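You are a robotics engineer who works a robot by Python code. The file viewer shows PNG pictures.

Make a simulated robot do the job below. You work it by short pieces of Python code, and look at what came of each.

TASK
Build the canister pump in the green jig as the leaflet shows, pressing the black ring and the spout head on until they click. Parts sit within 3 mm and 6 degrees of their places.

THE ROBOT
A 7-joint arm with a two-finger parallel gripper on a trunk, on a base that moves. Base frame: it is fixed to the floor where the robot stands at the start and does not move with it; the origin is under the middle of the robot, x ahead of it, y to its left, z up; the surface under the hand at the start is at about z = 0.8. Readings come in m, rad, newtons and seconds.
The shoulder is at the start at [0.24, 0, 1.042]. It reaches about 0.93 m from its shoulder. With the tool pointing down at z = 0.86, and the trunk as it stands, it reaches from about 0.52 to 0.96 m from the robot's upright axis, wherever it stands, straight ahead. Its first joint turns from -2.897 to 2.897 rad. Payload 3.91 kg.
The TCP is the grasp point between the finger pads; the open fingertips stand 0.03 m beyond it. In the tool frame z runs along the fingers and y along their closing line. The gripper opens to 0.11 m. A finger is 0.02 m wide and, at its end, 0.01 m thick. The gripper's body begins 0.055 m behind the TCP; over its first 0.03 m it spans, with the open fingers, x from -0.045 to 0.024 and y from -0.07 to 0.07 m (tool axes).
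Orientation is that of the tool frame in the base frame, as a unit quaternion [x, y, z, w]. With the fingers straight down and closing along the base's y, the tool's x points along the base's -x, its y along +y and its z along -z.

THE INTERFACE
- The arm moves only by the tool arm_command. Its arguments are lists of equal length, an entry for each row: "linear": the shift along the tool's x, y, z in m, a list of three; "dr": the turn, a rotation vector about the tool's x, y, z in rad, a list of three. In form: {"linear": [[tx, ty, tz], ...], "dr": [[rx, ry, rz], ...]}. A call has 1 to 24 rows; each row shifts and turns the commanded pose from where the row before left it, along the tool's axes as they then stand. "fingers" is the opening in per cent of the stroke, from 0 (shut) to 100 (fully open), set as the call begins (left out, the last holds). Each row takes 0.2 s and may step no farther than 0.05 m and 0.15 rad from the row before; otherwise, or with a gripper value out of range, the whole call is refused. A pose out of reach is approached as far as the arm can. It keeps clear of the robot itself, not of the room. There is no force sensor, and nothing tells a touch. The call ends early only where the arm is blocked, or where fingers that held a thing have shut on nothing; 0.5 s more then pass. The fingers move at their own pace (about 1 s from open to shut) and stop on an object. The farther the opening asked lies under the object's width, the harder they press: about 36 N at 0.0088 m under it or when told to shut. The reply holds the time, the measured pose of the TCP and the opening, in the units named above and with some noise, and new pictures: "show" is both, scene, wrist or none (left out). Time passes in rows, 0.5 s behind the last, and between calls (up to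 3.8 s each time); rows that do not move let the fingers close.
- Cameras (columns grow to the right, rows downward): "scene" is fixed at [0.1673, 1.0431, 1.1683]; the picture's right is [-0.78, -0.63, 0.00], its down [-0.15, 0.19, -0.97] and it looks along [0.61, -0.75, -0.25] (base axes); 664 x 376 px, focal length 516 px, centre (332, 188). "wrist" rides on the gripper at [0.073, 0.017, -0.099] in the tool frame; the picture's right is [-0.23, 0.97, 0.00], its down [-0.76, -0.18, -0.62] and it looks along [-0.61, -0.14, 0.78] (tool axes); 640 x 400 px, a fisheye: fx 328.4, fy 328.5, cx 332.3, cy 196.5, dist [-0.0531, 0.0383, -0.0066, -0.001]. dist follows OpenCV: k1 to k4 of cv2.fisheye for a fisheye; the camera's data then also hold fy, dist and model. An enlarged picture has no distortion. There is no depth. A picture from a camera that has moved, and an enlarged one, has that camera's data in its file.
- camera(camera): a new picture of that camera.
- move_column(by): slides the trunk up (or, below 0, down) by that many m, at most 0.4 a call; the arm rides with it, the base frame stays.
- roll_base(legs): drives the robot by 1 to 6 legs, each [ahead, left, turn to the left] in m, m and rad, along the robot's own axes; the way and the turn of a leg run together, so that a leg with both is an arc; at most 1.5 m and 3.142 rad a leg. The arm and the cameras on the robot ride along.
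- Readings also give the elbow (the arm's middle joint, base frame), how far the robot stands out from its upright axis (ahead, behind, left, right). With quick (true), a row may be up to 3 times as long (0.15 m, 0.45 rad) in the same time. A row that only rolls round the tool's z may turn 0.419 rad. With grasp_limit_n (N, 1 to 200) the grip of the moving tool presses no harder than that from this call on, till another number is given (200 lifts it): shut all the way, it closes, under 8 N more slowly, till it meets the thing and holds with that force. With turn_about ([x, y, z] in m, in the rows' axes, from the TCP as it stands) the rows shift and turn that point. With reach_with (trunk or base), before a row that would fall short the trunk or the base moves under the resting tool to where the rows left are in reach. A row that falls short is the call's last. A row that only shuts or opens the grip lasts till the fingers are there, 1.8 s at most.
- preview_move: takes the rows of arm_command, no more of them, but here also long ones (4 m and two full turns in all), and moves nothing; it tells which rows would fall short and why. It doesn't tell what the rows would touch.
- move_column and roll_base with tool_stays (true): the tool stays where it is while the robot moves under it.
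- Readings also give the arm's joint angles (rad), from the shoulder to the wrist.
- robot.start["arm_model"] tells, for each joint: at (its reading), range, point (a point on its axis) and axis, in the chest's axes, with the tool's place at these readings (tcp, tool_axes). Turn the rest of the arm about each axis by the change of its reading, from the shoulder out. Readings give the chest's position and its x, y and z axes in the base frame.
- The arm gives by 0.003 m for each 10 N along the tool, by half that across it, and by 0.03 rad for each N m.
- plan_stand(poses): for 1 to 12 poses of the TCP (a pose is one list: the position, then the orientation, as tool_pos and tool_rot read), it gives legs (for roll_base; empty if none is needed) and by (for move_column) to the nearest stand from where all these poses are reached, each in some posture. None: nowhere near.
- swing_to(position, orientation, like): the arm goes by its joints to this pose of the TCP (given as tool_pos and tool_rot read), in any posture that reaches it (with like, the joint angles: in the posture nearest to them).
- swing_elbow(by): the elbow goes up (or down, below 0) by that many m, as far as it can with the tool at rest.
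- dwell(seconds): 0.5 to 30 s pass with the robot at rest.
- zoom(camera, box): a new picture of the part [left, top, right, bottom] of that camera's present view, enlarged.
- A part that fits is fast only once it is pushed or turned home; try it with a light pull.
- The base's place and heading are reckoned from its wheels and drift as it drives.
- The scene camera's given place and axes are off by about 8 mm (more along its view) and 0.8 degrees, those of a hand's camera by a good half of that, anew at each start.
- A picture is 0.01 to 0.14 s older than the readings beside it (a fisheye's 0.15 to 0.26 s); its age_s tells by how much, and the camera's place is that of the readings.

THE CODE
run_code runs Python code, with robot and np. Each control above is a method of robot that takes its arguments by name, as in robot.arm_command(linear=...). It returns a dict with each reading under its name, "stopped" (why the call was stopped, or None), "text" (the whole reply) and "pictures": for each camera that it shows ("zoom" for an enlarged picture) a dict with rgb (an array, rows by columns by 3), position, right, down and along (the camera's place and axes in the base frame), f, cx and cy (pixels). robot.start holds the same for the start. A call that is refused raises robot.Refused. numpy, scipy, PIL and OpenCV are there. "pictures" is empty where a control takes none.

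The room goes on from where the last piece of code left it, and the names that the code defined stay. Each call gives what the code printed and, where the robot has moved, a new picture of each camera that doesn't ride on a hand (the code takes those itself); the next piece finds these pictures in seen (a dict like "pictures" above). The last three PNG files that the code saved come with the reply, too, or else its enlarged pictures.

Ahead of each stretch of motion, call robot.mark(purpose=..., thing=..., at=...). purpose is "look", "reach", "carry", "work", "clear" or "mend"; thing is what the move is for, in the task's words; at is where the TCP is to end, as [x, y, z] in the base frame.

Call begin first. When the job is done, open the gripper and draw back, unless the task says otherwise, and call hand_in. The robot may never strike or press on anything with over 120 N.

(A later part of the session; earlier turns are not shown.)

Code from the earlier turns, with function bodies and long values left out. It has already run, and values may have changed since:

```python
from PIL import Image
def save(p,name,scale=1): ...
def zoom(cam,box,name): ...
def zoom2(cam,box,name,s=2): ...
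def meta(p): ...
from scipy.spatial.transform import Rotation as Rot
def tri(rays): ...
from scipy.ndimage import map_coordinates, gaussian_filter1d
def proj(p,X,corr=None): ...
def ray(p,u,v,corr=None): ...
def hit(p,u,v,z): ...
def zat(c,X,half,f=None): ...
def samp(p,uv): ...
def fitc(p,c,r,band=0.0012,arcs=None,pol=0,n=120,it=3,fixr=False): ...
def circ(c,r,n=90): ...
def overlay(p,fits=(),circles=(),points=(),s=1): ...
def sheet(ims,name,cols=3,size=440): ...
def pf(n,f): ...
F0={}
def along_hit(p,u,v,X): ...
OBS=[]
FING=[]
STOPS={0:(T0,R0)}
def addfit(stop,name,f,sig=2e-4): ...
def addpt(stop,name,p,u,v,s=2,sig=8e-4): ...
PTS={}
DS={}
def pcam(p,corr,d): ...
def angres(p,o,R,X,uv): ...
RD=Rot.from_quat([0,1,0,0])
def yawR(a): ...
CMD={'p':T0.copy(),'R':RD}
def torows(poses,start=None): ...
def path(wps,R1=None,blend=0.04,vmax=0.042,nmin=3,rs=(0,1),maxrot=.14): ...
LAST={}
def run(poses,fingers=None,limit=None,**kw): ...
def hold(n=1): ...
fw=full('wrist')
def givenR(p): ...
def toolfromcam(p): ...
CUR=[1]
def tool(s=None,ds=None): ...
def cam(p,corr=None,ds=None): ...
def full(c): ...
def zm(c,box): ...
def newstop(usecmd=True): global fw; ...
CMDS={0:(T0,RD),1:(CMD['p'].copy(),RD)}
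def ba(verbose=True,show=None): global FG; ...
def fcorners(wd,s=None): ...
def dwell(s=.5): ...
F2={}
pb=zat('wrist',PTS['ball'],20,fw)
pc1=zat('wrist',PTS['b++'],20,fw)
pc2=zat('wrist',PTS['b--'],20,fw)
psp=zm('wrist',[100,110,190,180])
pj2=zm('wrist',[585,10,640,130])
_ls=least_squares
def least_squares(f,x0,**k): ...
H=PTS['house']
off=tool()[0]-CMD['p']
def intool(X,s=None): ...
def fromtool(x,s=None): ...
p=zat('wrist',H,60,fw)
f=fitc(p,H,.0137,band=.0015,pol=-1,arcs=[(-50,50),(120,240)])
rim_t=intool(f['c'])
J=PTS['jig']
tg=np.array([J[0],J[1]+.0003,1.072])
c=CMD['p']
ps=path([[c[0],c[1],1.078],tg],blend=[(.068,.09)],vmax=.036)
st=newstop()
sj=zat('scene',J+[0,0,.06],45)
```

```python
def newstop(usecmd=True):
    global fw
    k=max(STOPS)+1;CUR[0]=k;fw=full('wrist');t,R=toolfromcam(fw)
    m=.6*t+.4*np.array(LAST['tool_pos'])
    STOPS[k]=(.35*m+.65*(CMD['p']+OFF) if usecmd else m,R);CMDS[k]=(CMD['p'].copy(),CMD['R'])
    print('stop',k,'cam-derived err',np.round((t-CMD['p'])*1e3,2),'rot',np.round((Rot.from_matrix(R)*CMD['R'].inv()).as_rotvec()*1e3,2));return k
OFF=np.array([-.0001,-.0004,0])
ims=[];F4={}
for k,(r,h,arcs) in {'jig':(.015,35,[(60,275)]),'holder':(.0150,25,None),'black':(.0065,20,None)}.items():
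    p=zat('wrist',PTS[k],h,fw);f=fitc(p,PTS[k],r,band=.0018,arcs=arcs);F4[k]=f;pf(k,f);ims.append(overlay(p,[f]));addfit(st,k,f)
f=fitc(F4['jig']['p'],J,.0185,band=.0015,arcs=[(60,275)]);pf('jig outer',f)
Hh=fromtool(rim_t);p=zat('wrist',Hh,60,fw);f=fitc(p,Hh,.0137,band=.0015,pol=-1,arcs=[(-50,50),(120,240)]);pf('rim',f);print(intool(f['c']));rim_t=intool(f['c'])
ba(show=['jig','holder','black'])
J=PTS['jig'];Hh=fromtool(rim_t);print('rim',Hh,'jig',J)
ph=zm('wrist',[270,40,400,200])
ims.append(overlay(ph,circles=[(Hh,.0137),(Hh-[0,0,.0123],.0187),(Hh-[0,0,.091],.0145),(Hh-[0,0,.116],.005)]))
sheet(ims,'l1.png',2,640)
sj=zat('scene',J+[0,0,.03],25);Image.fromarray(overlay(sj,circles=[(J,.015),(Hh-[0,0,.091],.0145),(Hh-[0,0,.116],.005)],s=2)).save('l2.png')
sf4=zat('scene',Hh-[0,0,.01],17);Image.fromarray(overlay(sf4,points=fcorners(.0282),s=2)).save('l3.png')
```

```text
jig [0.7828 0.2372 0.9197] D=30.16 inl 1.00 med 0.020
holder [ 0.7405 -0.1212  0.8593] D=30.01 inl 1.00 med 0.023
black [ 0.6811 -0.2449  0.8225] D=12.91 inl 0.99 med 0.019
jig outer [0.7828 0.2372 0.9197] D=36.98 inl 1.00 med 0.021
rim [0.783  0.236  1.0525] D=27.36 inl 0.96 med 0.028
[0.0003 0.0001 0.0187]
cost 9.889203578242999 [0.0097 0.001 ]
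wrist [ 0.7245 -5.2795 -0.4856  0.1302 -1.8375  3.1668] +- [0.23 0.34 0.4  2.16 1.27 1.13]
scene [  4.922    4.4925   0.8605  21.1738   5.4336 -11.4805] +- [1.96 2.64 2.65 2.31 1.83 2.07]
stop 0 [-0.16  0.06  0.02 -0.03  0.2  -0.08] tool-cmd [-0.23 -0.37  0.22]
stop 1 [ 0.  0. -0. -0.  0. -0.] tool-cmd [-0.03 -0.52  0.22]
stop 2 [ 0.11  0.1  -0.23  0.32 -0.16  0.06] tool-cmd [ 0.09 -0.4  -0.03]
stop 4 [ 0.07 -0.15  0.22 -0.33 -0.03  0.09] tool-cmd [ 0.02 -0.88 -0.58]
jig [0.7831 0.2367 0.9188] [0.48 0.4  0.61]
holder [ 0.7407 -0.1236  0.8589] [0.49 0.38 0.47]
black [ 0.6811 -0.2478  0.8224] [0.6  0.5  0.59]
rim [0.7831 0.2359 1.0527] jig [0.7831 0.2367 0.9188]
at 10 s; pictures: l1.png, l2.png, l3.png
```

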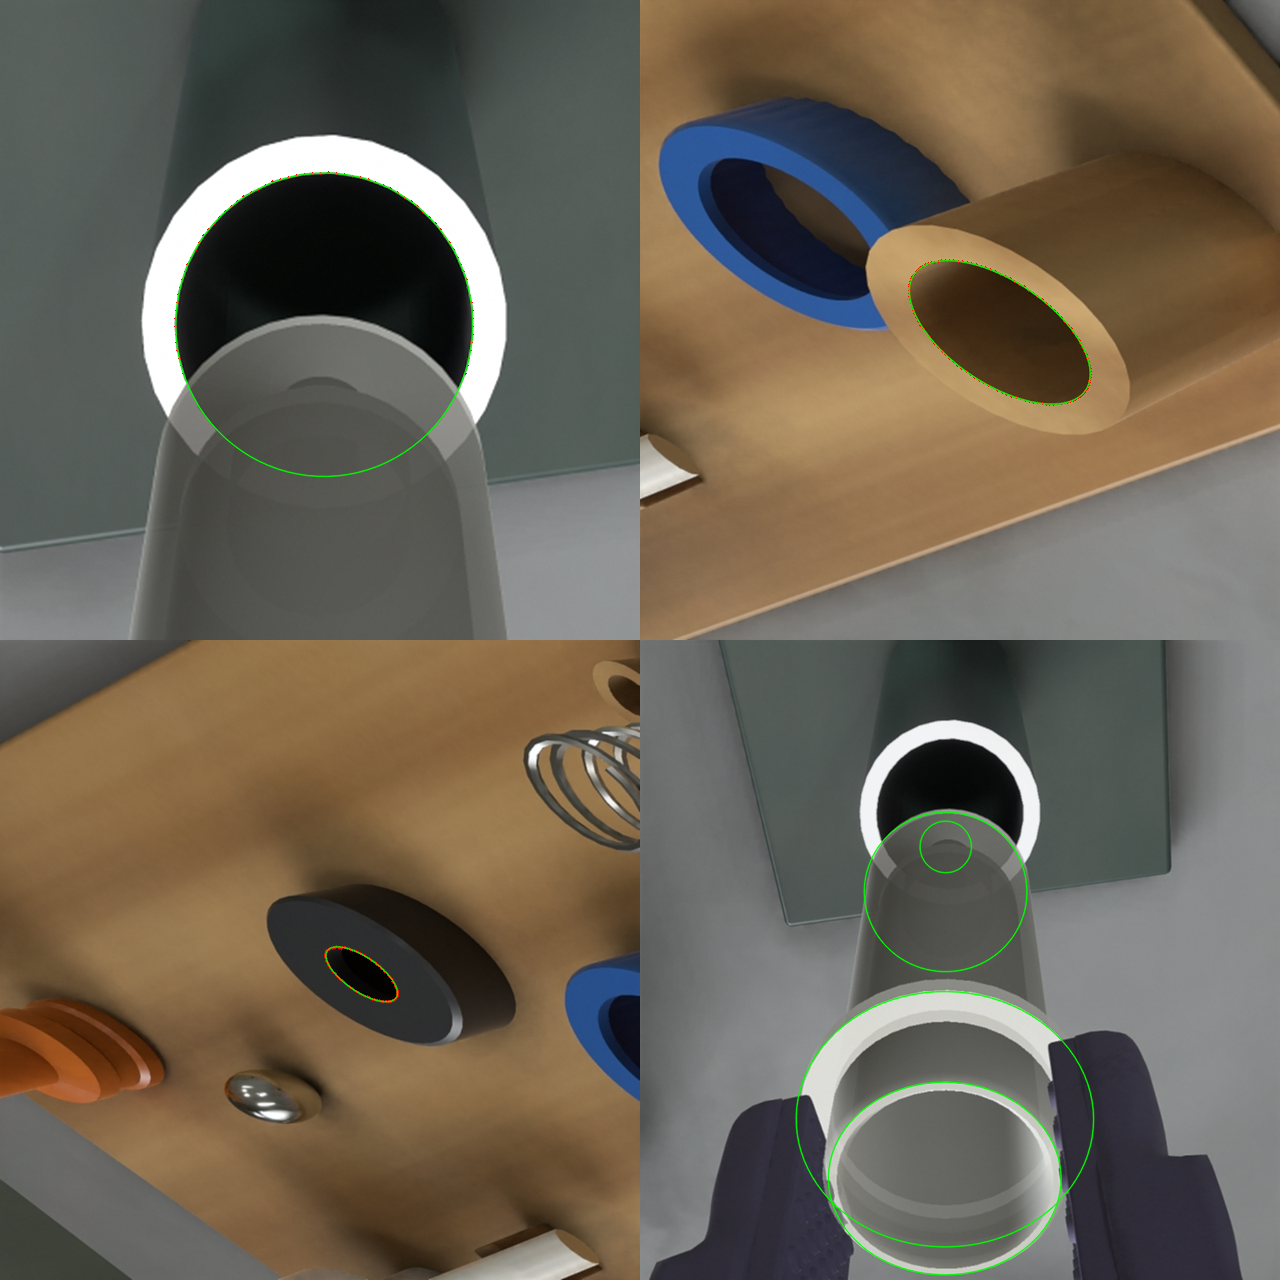

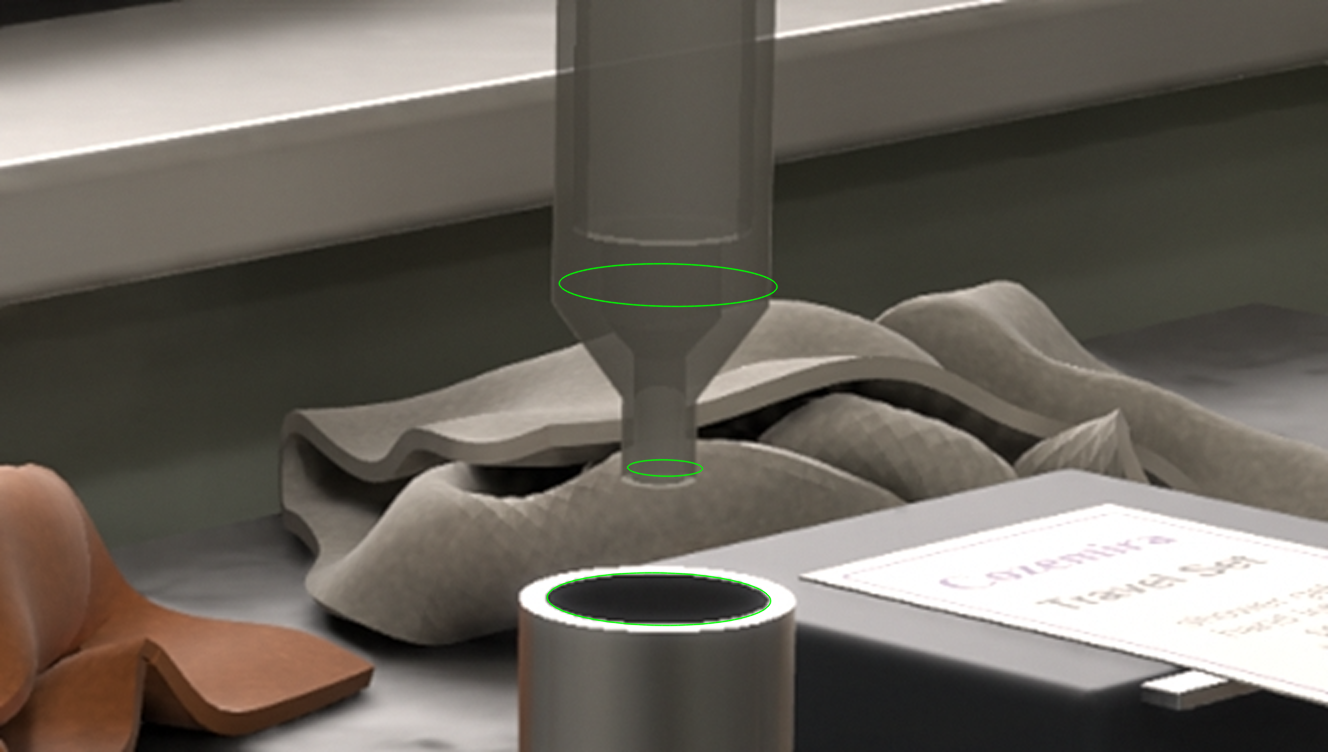

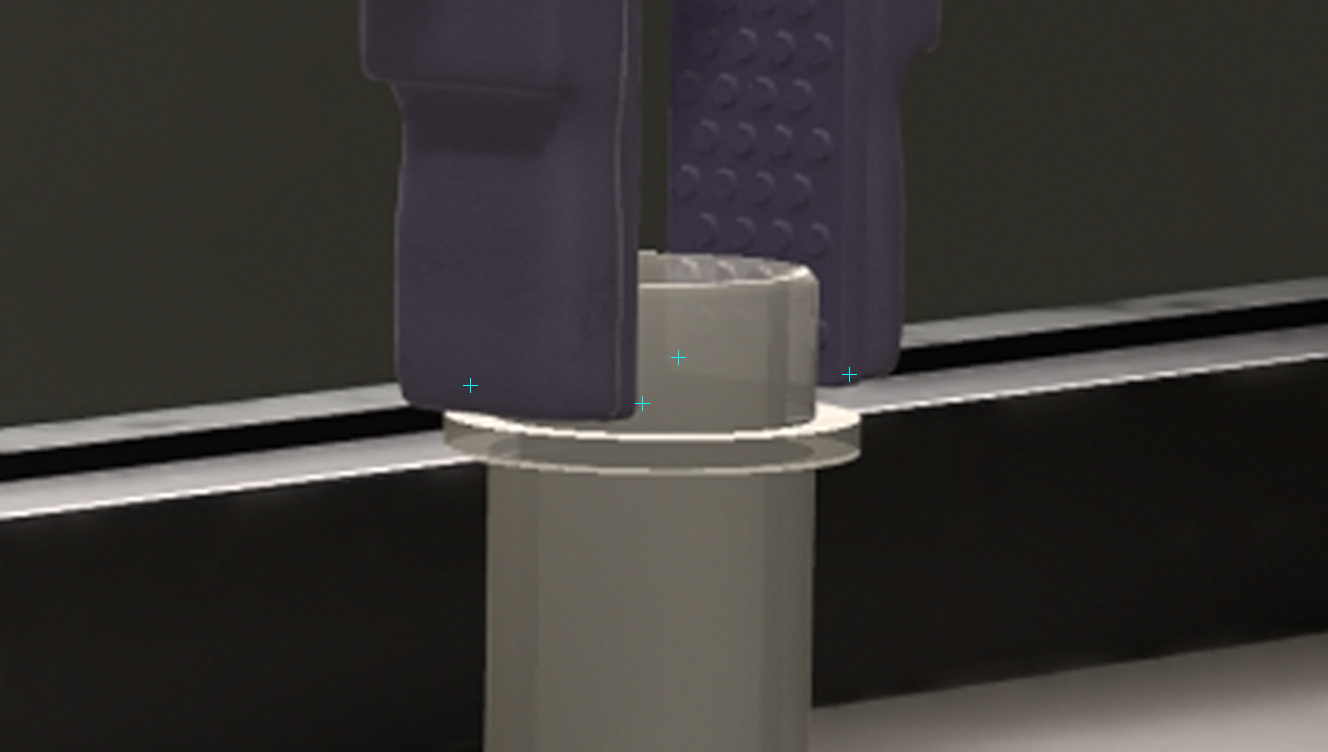

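```python
FING+= [(4,sf4,np.array([636,416])/2,1,1,.0282),(4,sf4,np.array([843,386])/2,1,-1,.0282)]
ba()
J=PTS['jig']
p=zat('wrist',Hh,60,fw);f=fitc(p,fromtool(rim_t),.0137,band=.0015,pol=-1,arcs=[(-50,50),(120,240)]);pf('rim',f);rim_t=intool(f['c']);print(rim_t)
Hh=fromtool(rim_t);print('rim',Hh,'jig',J)
for s,p in [(0,F0['jig'][0]['p']),(4,F4['jig']['p'])]: pf('jig%d'%s,fitc(p,J,.0151,arcs=[(60,275)] if s else None))
for s,p in [(0,F0['blue'][0]['p']),(2,F2['blue']['p'])]: pf('blue%d'%s,fitc(p,PTS['blue'],.0151))
Image.fromarray(overlay(sj,circles=[(J,.015),(Hh-[0,0,.092],.0145),(Hh-[0,0,.116],.005)],s=2)).save('l2.png')
```

```text
fing 2 scene 1 -1 [-0.34 -0.09  0.07]
cost 12.258001766036736 [0.0097 0.001 ]
wrist [ 0.5855 -5.3279 -0.5249 -0.294  -1.0236  3.3897] +- [0.22 0.34 0.37 2.11 1.2  1.12]
scene [ 6.9561  3.0789 -0.3716 20.4937  3.6217 -9.8171] +- [1.71 2.29 2.55 2.11 1.61 1.9 ]
stop 0 [-0.25  0.01  0.1   0.16  0.23 -0.22] tool-cmd [-0.31 -0.42  0.3 ]
stop 1 [ 0.  0. -0.  0. -0. -0.] tool-cmd [-0.03 -0.52  0.22]
stop 2 [ 0.15  0.19 -0.15  0.6  -0.39  0.3 ] tool-cmd [ 0.14 -0.31  0.05]
stop 4 [ 0.11 -0.19  0.05 -0.79  0.16 -0.01] tool-cmd [ 0.06 -0.92 -0.74]
b++ [ 0.7773 -0.0764  0.8079] [0.69 0.5  0.66]
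b-+ [ 0.6084 -0.0877  0.8081] [0.69 0.73 0.67]
b-- [ 0.6288 -0.3963  0.8082] [0.79 1.1  0.76]
ball [ 0.6987 -0.3157  0.816 ] [0.66 0.67 0.7 ]
black [ 0.6813 -0.2477  0.8222] [0.58 0.5  0.57]
blue [ 0.7153 -0.1857  0.8272] [0.55 0.44 0.59]
holder [ 0.7409 -0.1235  0.8589] [0.48 0.37 0.47]
house [ 0.7412 -0.1234  0.9246] [0.42 0.33 0.51]
j-+ [0.7293 0.3004 0.8127] [0.74 0.71 0.71]
j-- [0.7187 0.1826 0.8126] [0.68 0.61 0.68]
jig [0.7829 0.2367 0.9195] [0.46 0.4  0.48]
piston [ 0.6775 -0.3527  0.8829] [0.59 0.63 0.63]
spring [ 0.6679 -0.1102  0.8578] [0.98 0.93 1.17]
stand [ 0.6506 -0.1244  0.8209] [0.54 0.4  0.55]
rim [0.7831 0.2358 1.0525] D=27.44 inl 0.97 med 0.025
[0.0002 0.0001 0.0187]
rim [0.7831 0.2358 1.0525] jig [0.7829 0.2367 0.9195]
jig0 [0.7829 0.2367 0.9195] D=30.01 inl 1.00 med 0.035
jig4 [0.7829 0.2368 0.9195] D=30.21 inl 1.00 med 0.019
blue0 [ 0.7153 -0.1857  0.8272] D=30.36 inl 1.00 med 0.016
blue2 [ 0.7153 -0.1857  0.8272] D=30.41 inl 0.97 med 0.009
at 10 s; pictures: l2.png
```

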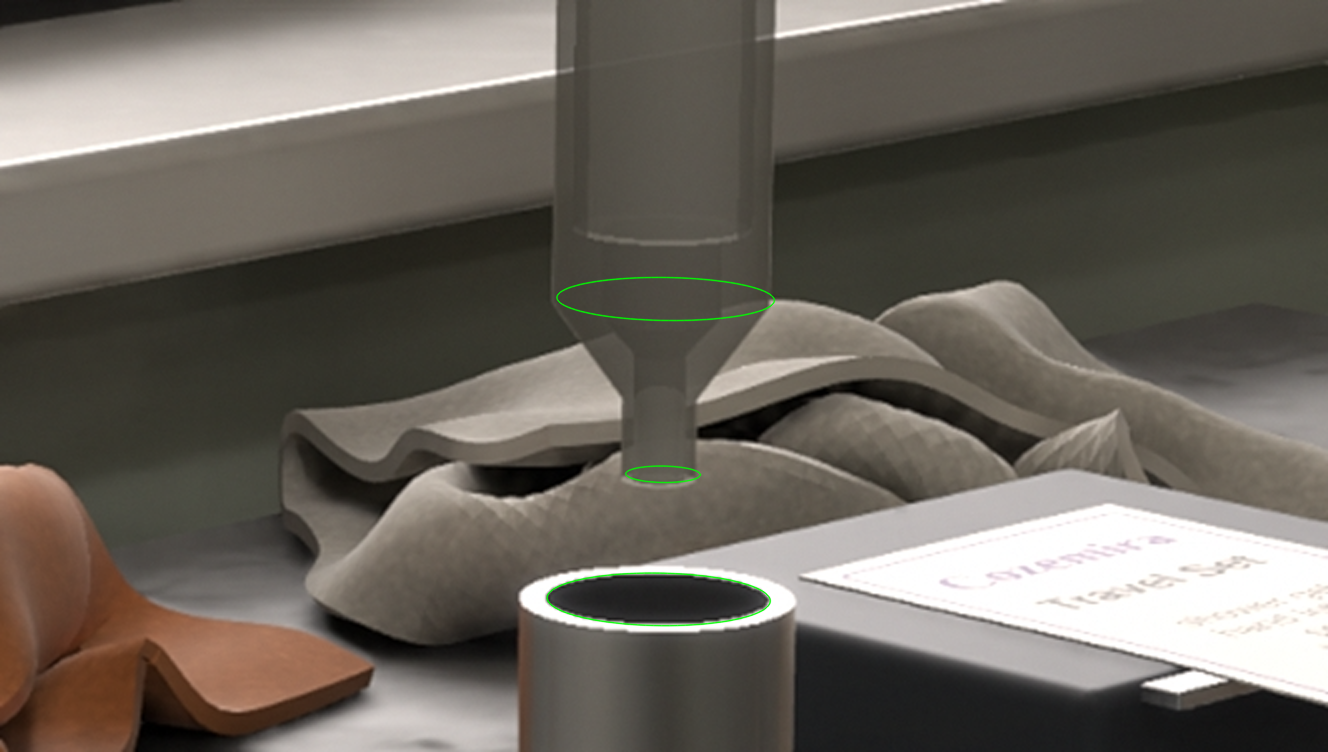

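```python
c=CMD['p'].copy()
a=c+[-.0002,.0005,-.02];tg=c+[-.0002,.0006,-.1177]
ps=path([a,tg],vmax=.016)
run(ps+[ps[-1]])
st=newstop()
Hh=fromtool(rim_t)
p=zat('wrist',Hh,70,fw);f=fitc(p,Hh,.0137,band=.0015,pol=-1,arcs=[(-50,50),(120,240)]);pf('rim',f);print(intool(f['c']))
Image.fromarray(overlay(p,[f])).save('l1.png')
sj=zat('scene',J+[0,0,.005],17);Image.fromarray(overlay(sj,points=fcorners(.0282),s=2)).save('l2.png')
```

```text
rows 12 t 12.0 pos [0.7845, 0.2376, 0.9533] err mm [ 1.34  0.35 -1.  ] rot err mrad [0. 2. 0.] w 0.0281 stopped None
stop 5 cam-derived err [-1.92  0.25 -0.97] rot [ 0.36  3.57 -0.42]
rim [0.7825 0.2372 0.9352] D=27.36 inl 0.99 med 0.021
[0.0003 0.0001 0.0187]
at 12 s; pictures: scene, l1.png, l2.png
```

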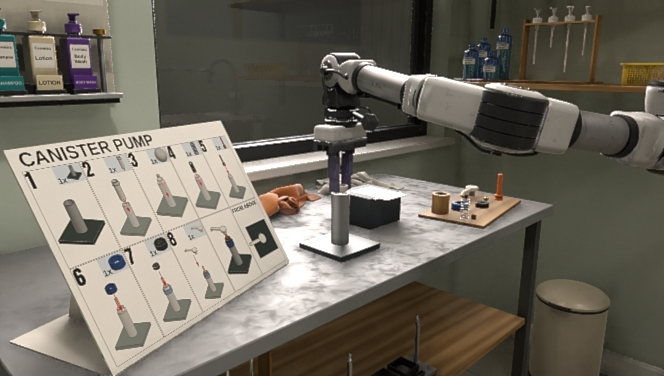

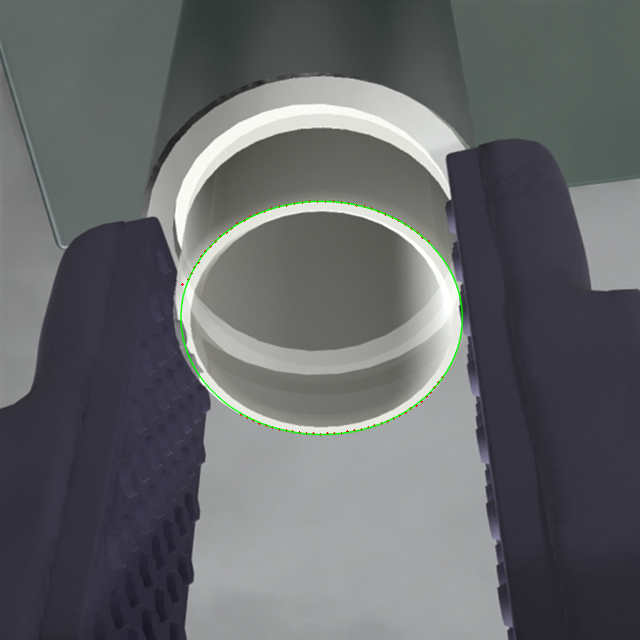

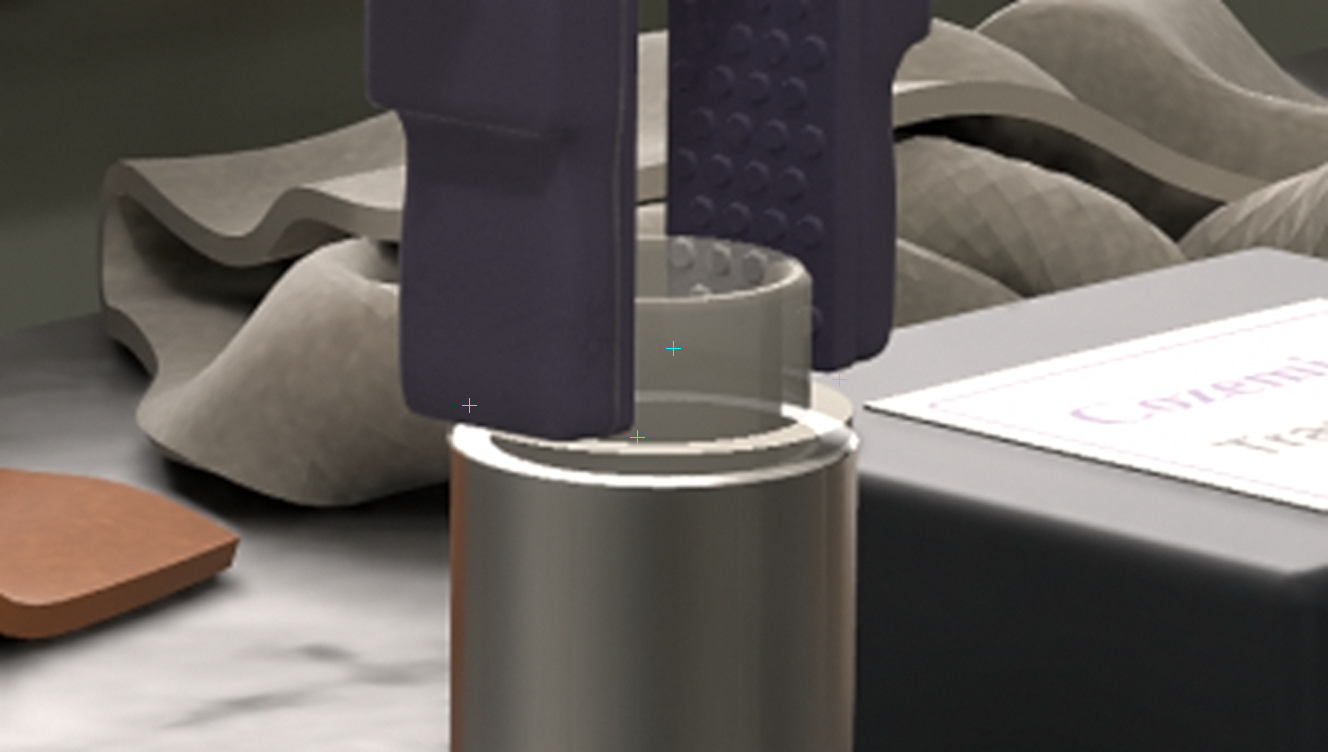

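```python
c=CMD['p'].copy()
robot.mark(purpose='clear',thing='clear pump housing',at=(c+[0,0,.035]).tolist())
run(hold(1),fingers=33)
B=PTS['ball'];RB=yawR(np.radians(25))
robot.mark(purpose='reach',thing='steel ball',at=[B[0],B[1],.84])
ps=path([c+[0,0,.05],[B[0],B[1],.975],[B[0],B[1],.875]],R1=RB,blend=[(.028,.07),(.09,.05)],rs=(.1,.85))
L,D=torows(ps);print(robot.preview_move(linear=L,dr=D)['text'])
run(ps+[ps[-1]])
st=newstop();save(fw,'l1.png',2)
sj=zat('scene',J+[0,0,.005],17);Image.fromarray(overlay(sj,circles=[(J+[0,0,.015],.0137)],s=2)).save('l2.png')
sb=zat('scene',B+[0,0,.035],20);Image.fromarray(overlay(sb,points=fcorners(.0363),s=2)).save('l3.png')
```

```text
rows 1 t 12.8 pos [0.7844, 0.2376, 0.9532] err mm [ 1.24  0.35 -1.1 ] rot err mrad [0. 2. 0.] w 0.0361 stopped None
every row is in reach
rows 20 t 17.1 pos [0.6999, -0.3155, 0.8738] err mm [ 1.23  0.16 -1.2 ] rot err mrad [ 1.5  2.4 -5.1] w 0.0361 stopped None
stop 6 cam-derived err [-0.8  -1.11 -0.75] rot [-0.01  0.64 -3.06]
at 17 s; pictures: scene, l1.png, l2.png, l3.png
```

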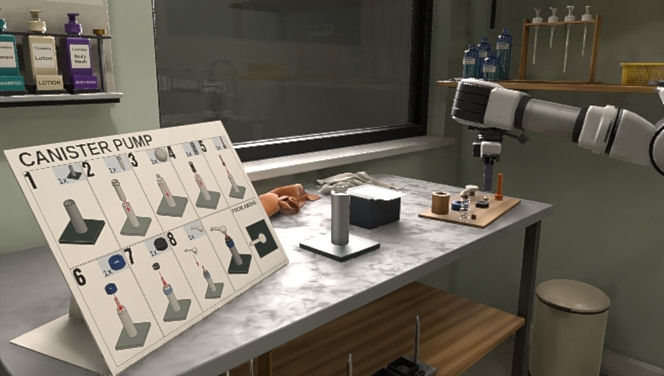

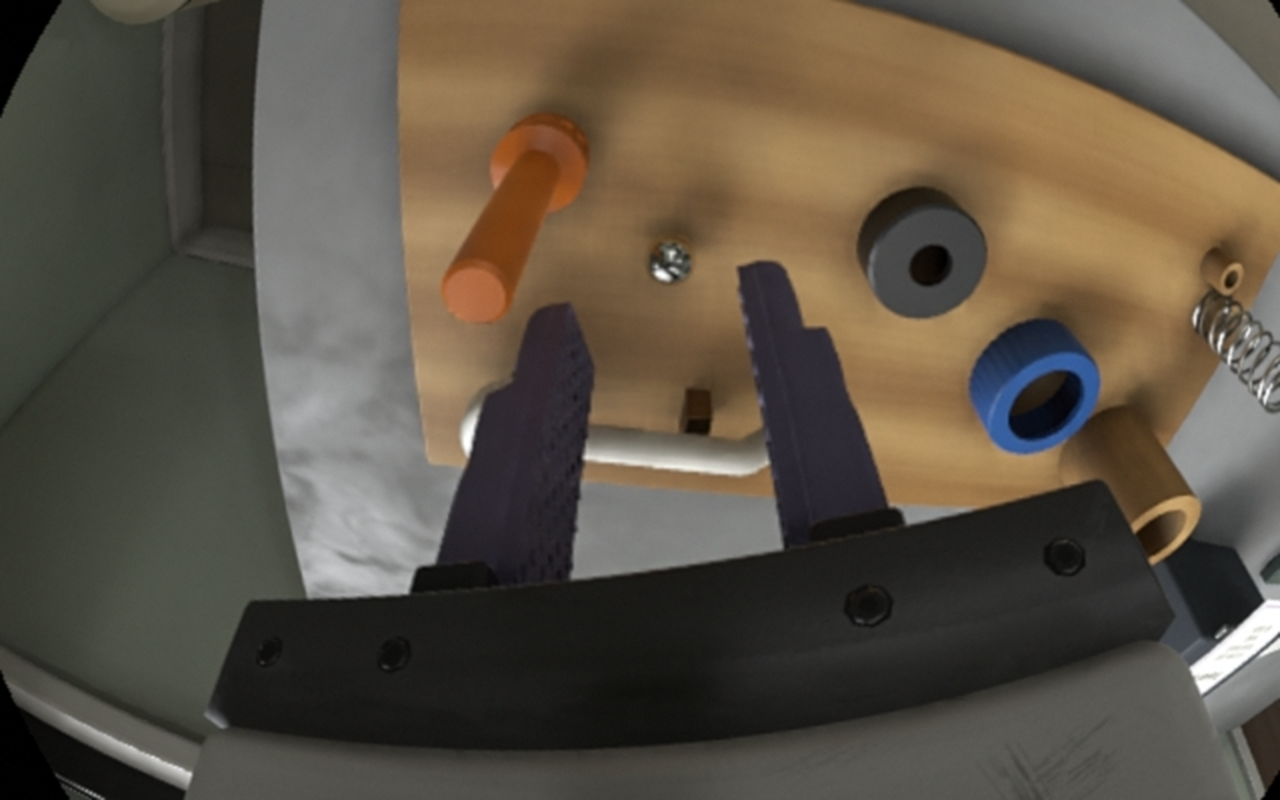

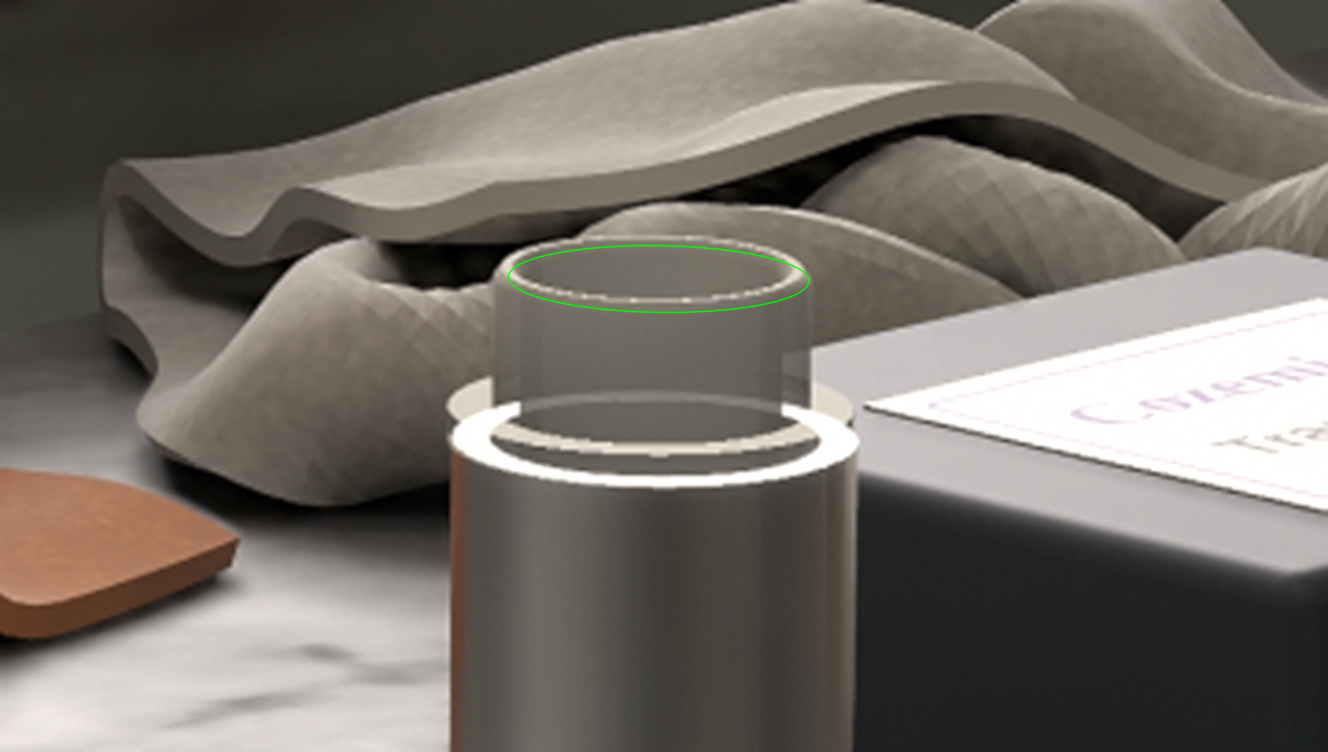

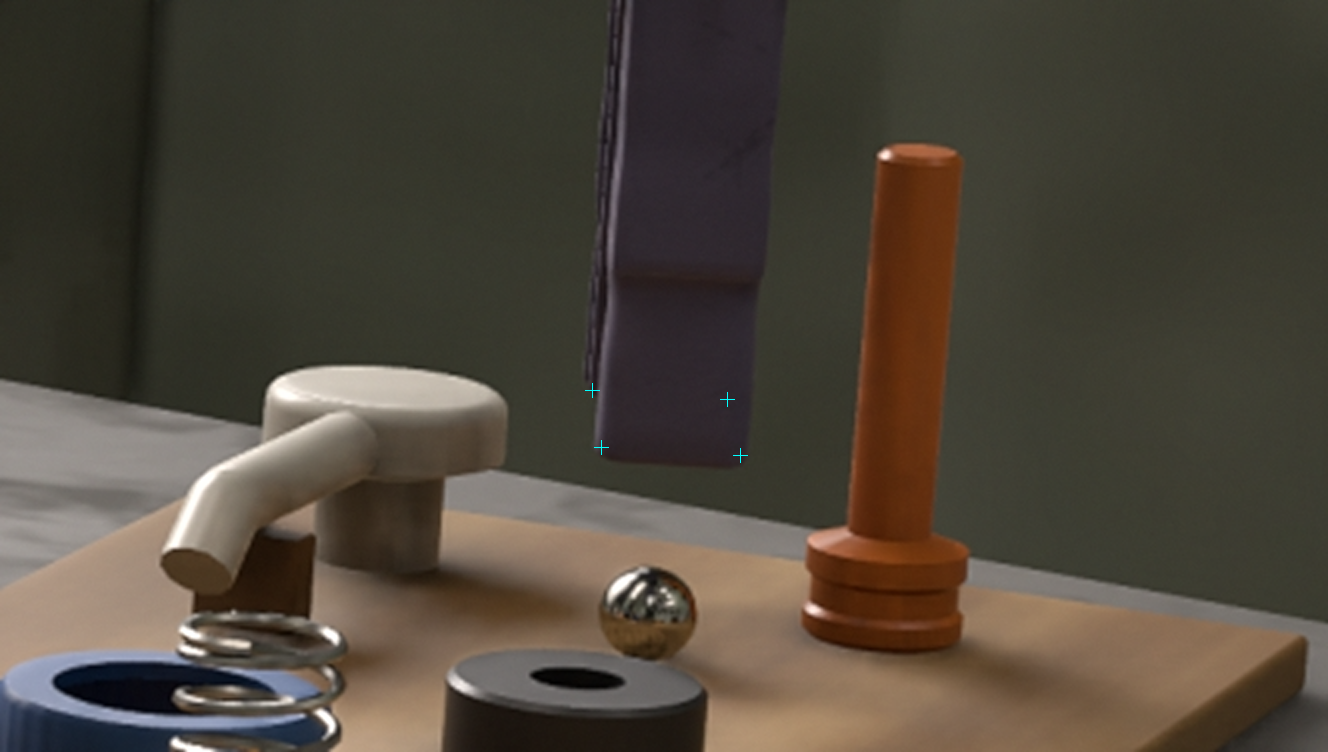

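```python
def fitball(p,c,r=.007,band=.0015):
    c=np.array(c,float);o,R=cam(p)
    for it in range(3):
        d=(c-o)/np.linalg.norm(c-o);a=np.cross(d,[1,0,0]);a/=np.linalg.norm(a);b=np.cross(d,a)
        ang=np.linspace(0,2*np.pi,90,endpoint=False);e=np.cos(ang)[:,None]*a+np.sin(ang)[:,None]*b
        t=np.linspace(-band,band,61);I=samp(p,proj(p,c+e[:,None]*(r+t)[None,:,None]))
        g=np.linalg.norm(gaussian_filter1d(I,2,axis=1,order=1,mode='nearest'),axis=-1);rr=r+t[g.argmax(1)]
        x,y=rr*np.cos(ang),rr*np.sin(ang)
        s=_ls(lambda q:(np.hypot(x-q[0]*1e-3,y-q[1]*1e-3)-q[2]*1e-3)*1e3,[0.01,0.01,r*1e3],loss='cauchy',f_scale=.06)
        P=c+e*rr[:,None];c=c+a*s.x[0]*1e-3+b*s.x[1]*1e-3;r=s.x[2]*1e-3;band=max(band*.5,.0004)
    return dict(c=c,r=r,P=P,inl=float((abs(s.fun)<.15).mean()),med=float(np.median(abs(s.fun))),p=p)
ims=[];F6={}
for k,(r,h,band) in {'piston':(.0051,28,.0008),'black':(.0065,25,.0015),'blue':(.0152,30,.0015),'stand':(.0039,20,.0015)}.items():
    p=zat('wrist',PTS[k],h,fw);f=fitc(p,PTS[k],r,band=band);F6[k]=f;pf(k,f);ims.append(overlay(p,[f]))
p=zat('wrist',B,20,fw);f=fitball(p,B,.007,.001);pf('ball',f);F6['ball']=f;ims.append(overlay(p,[f]))
ims.append(overlay(zm('wrist',[585,135,640,215]),circles=[(PTS['spring'],.0105),(PTS['spring']*[1,1,0]+[0,0,.809],.0105)]))
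sheet(ims,'l1.png')
```

```text
piston [ 0.677  -0.3526  0.8829] D=10.57 inl 0.33 med 0.232
black [ 0.6799 -0.2461  0.8222] D=13.12 inl 0.99 med 0.008
blue [ 0.7138 -0.1842  0.8272] D=30.38 inl 1.00 med 0.022
stand [ 0.649  -0.1236  0.8209] D=7.83 inl 1.00 med 0.016
ball [ 0.6987 -0.3153  0.816 ] D=14.00 inl 0.40 med 0.182
at 17 s; pictures: l1.png
```

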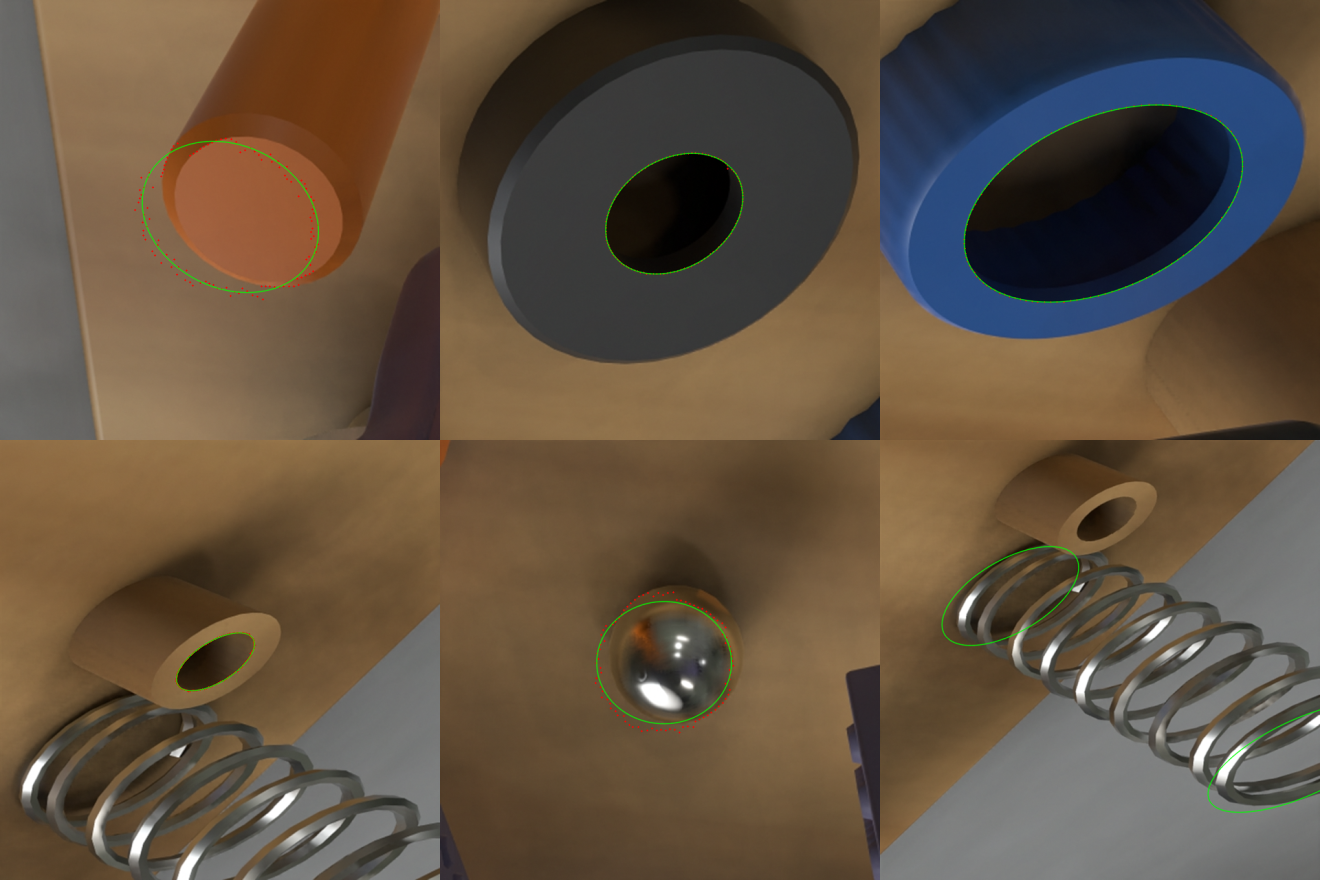

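```python
sh_=np.array([-.0013,.0015,0])
f=fitc(F6['piston']['p'],PTS['piston']+sh_,.0051,band=.0006);pf('piston',f);F6['piston']=f
f2=fitball(F6['ball']['p'],B+sh_,.007,.0006);pf('ball',f2);F6['ball']=f2
for k,f in F6.items(): addfit(6,k,f,4e-4 if k in('piston','ball') else 2e-4)
# looser prior on each stop's place
import types
co=ba.__code__
ba.__code__=co.replace(co_consts=tuple(c.replace(co_consts=tuple({4e-4:8e-4,7e-4:1e-3}.get(k,k) if isinstance(k,float) else k for k in c.co_consts)) if isinstance(c,types.CodeType) and c.co_name=='res' else c for c in co.co_consts))
ba()
sheet([overlay(F6[k]['p'],points=[PTS[k]],circles=[(PTS[k],.0051 if k=='piston' else .007)]) for k in('piston','ball')],'l1.png',2,500)
Image.fromarray(overlay(sb,points=fcorners(.0363)+[PTS['ball']],s=2)).save('l3.png')
print('piston in tool',intool(PTS['piston']),'ball',intool(PTS['ball']))
```

```text
piston [ 0.6762 -0.351   0.8829] D=10.34 inl 0.75 med 0.061
ball [ 0.6973 -0.3143  0.816 ] D=13.90 inl 0.93 med 0.033
 fing 2 scene 1 -1 [-0.33 -0.08  0.07]
cost 13.966802665766417 [0.0097 0.001 ]
wrist [ 0.5716 -5.3711 -0.4524 -0.5353 -1.1299  5.0094] +- [0.26 0.38 0.41 2.46 1.5  1.36]
scene [ 5.9406  3.3759  0.6875 21.0466  4.7182 -8.8969] +- [2.15 2.31 2.95 2.09 1.85 2.13]
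stop 0 [-0.35  0.37 -0.2   0.14  0.48  0.22] tool-cmd [-0.41 -0.06 -0.  ]
stop 1 [ 0.  0. -0. -0. -0. -0.] tool-cmd [-0.03 -0.52  0.22]
stop 2 [-0.4   0.54  0.05  0.91 -0.42  0.4 ] tool-cmd [-0.42  0.04  0.25]
stop 4 [ 0.03 -0.29  0.16 -1.42  0.35 -0.11] tool-cmd [-0.02 -1.02 -0.63]
stop 6 [ 0.77 -0.59  0.03  0.63 -0.17 -0.74] tool-cmd [ 0.71 -1.06 -0.3 ]
b++ [ 0.7768 -0.076   0.8083] [0.76 0.58 0.74]
b-+ [ 0.6082 -0.0871  0.8085] [0.75 0.78 0.74]
b-- [ 0.628  -0.3951  0.8085] [0.82 1.14 0.82]
ball [ 0.698  -0.3149  0.8163] [0.65 0.62 0.72]
black [ 0.6807 -0.2469  0.8227] [0.61 0.54 0.64]
blue [ 0.7147 -0.185   0.8277] [0.59 0.5  0.62]
holder [ 0.7403 -0.123   0.8592] [0.54 0.46 0.57]
house [ 0.7406 -0.123   0.9248] [0.51 0.45 0.6 ]
j-+ [0.7294 0.3004 0.8131] [0.96 0.92 0.84]
j-- [0.7187 0.1827 0.8129] [0.84 0.77 0.8 ]
jig [0.7828 0.2367 0.9198] [0.69 0.67 0.66]
piston [ 0.6767 -0.3515  0.8833] [0.64 0.66 0.68]
spring [ 0.6676 -0.1097  0.8581] [1.01 0.97 1.21]
stand [ 0.6503 -0.1239  0.821 ] [0.58 0.48 0.61]
piston in tool [ 0.0352 -0.0221 -0.0086] ball [0.0005 0.0022 0.0584]
at 17 s; pictures: l1.png, l3.png
```

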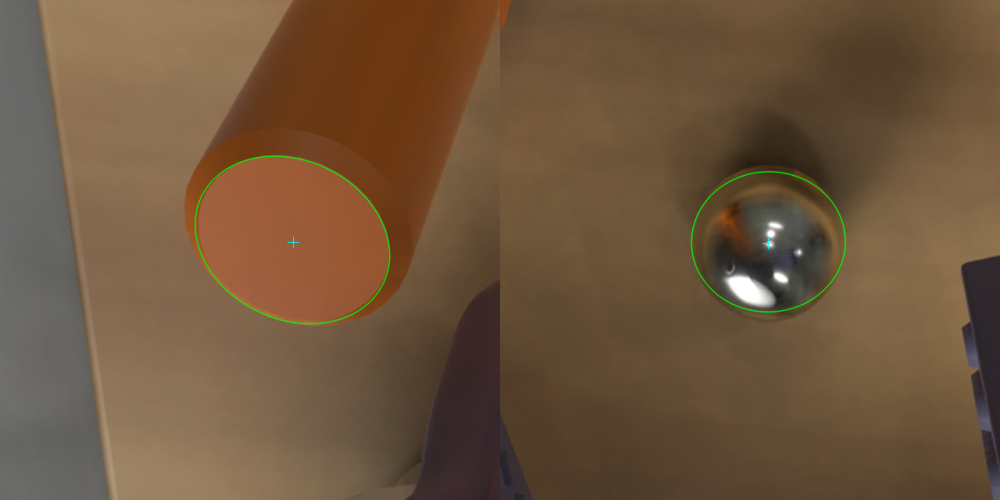

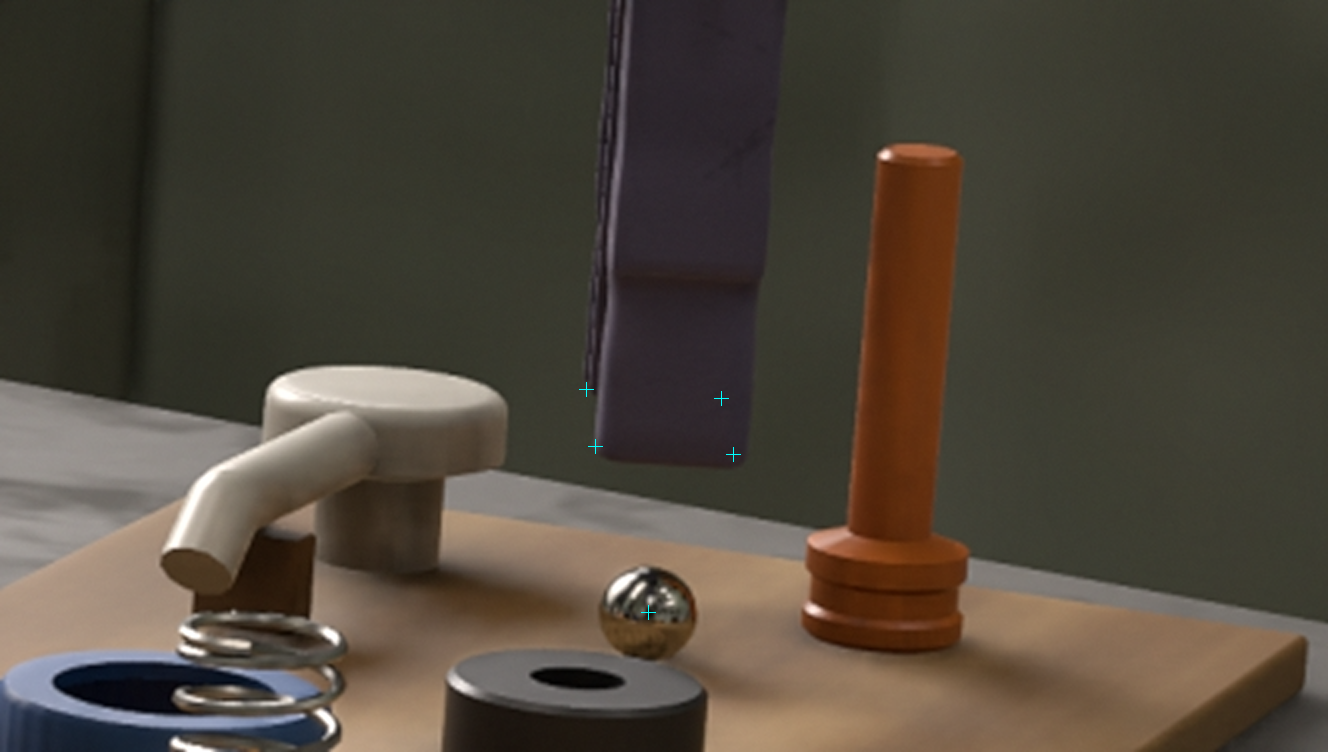

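```python
B=PTS['ball'];off=fromtool([0,0,.025])+[0,0,.025]-CMD['p']
tg=np.array([B[0],B[1],B[2]-.0055+.03])-off;print(tg)
robot.mark(purpose='reach',thing='steel ball',at=tg.tolist())
run(path([tg],vmax=.012),fingers=22)
run(hold(1),fingers=0,limit=10)
st=newstop()
p=zat('wrist',B,45,fw);f=fitball(p,B,.007,.001);pf('ball',f);ball_t=intool(f['c']);print(ball_t)
sheet([overlay(p,[f]),zat('scene',B+[0,0,.02],20)['rgb']],'l1.png',2,640)
```

```text
[ 0.6973 -0.3138  0.8411]
rows 5 t 18.6 pos [0.698, -0.3142, 0.8399] err mm [ 0.7  -0.38 -1.18] rot err mrad [-0.4  2.   3.2] w 0.0256 stopped None
rows 1 t 19.9 pos [0.697, -0.3142, 0.8415] err mm [-0.3  -0.38  0.42] rot err mrad [1.5 2.4 3.2] w 0.0128 stopped None
stop 7 cam-derived err [-1.17 -0.29 -0.06] rot [1.55 2.81 5.13]
ball [ 0.6971 -0.3141  0.8158] D=13.71 inl 0.66 med 0.087
[-0.0003 -0.      0.0253]
at 20 s; pictures: scene, l1.png
```

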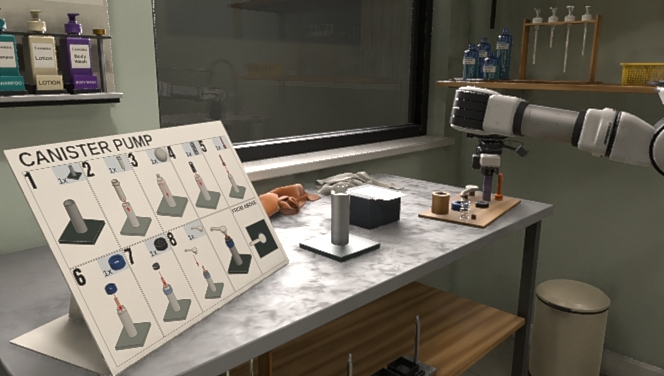

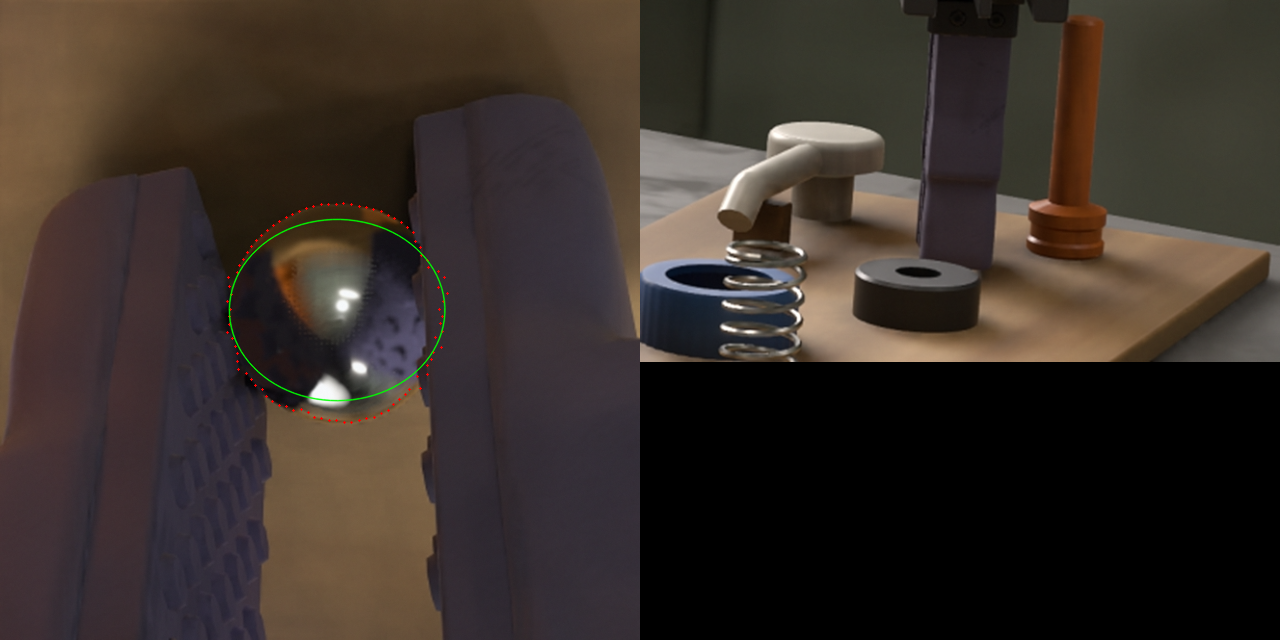

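```python
J=PTS['jig'];RIM=J+[0,0,.016]
c=CMD['p'].copy();tg=np.array([.7828,.2373,RIM[2]+.0335])
robot.mark(purpose='carry',thing='steel ball',at=tg.tolist())
ps=path([[c[0],c[1],.975],tg+[0,0,.035],tg],R1=RD,blend=[(.08,.1),(.07,.028)],rs=(.15,.85),vmax=.04)
run(ps+[ps[-1]])
st=newstop()
p=zat('wrist',RIM,60,fw);f=fitc(p,RIM,.0137,band=.002,pol=-1,arcs=[(150,200),(-20,15)],fixr=True);pf('rim',f);print('ball',fromtool(ball_t))
sj=zat('scene',J+[0,0,.015],17)
sheet([overlay(p,[f]),overlay(sj,points=[fromtool(ball_t)])],'l1.png',2,640)
```

```text
rows 21 t 24.4 pos [0.7834, 0.2372, 0.9672] err mm [ 0.6  -0.1  -2.12] rot err mrad [ 0. -4.  2.] w 0.0128 stopped None
stop 8 cam-derived err [ 0.44 -0.8  -0.64] rot [ 0.17 -3.81  3.83]
rim [0.7822 0.2365 0.9358] D=27.40 inl 0.66 med 0.024
ball [0.7833 0.2368 0.9436]
at 24 s; pictures: scene, l1.png
```

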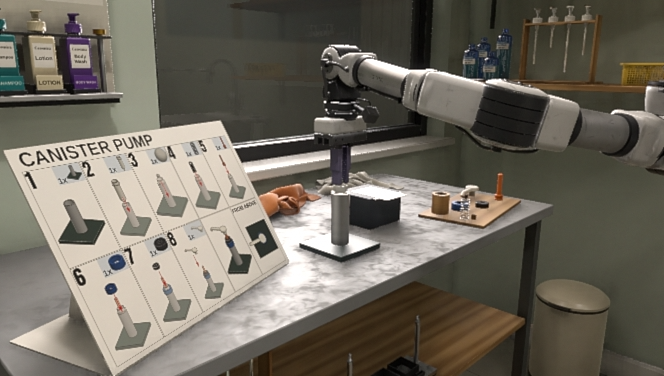

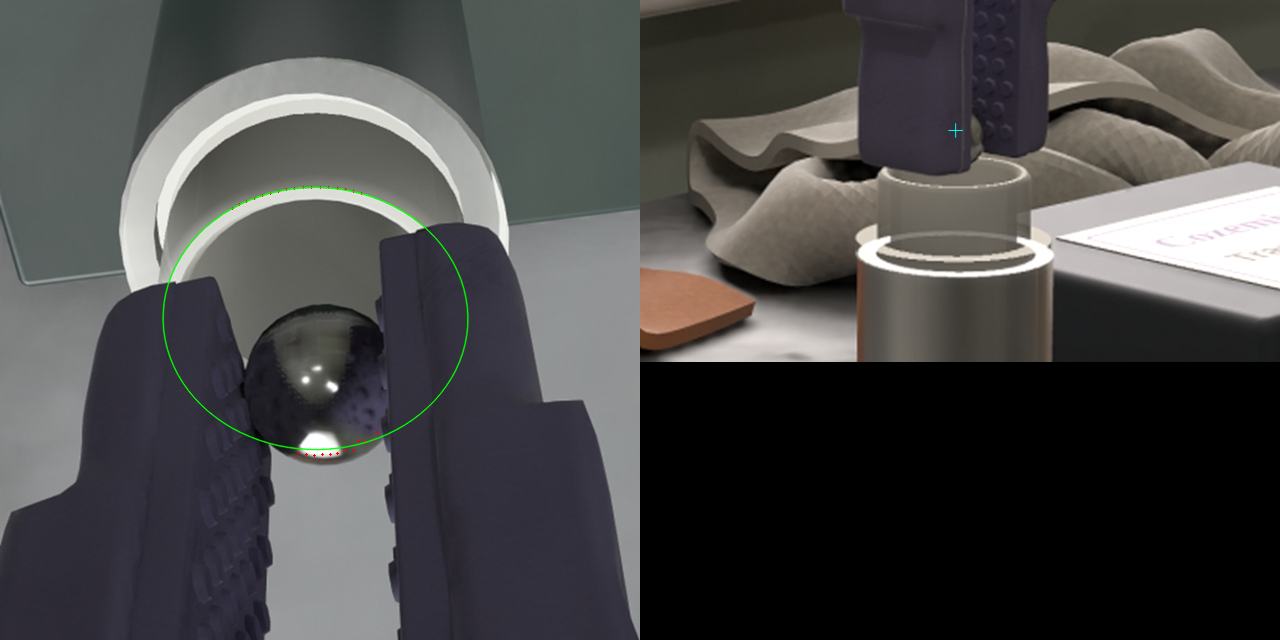

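```python
robot.mark(purpose='clear',thing='steel ball',at=(CMD['p']+[0,0,.02]).tolist())
run(hold(2),fingers=17)
st=newstop()
sheet([zat('wrist',RIM,70,fw)['rgb'],zat('scene',J-[0,0,.04],55)['rgb']],'l1.png',2,640)
SPR=PTS['spring']
ss=zat('scene',SPR-[0,0,.025],14);Image.fromarray(overlay(ss,circles=[(SPR,.011),(SPR*[1,1,0]+[0,0,.809],.011)],s=2)).save('l2.png');print(meta(ss))
```

```text
rows 2 t 25.2 pos [0.7834, 0.2372, 0.9672] err mm [ 0.6  -0.1  -2.12] rot err mrad [ 0. -6.  2.] w 0.0186 stopped None
stop 9 cam-derived err [ 0.46 -0.8  -0.73] rot [ 0.16 -3.95  3.94]
{'position': array([0.1673, 1.0431, 1.1683]), 'right': array([-0.7777, -0.6287,  0.    ]), 'down': array([-0.1549,  0.1916, -0.9692]), 'along': array([ 0.6093, -0.7537, -0.2464]), 'f': 6936.2, 'cx': -1454.0, 'cy': -107.4, 'age_s': 0.032, 'cam': 'scene', 'stop': 9}
at 25 s; pictures: scene, l1.png, l2.png
```

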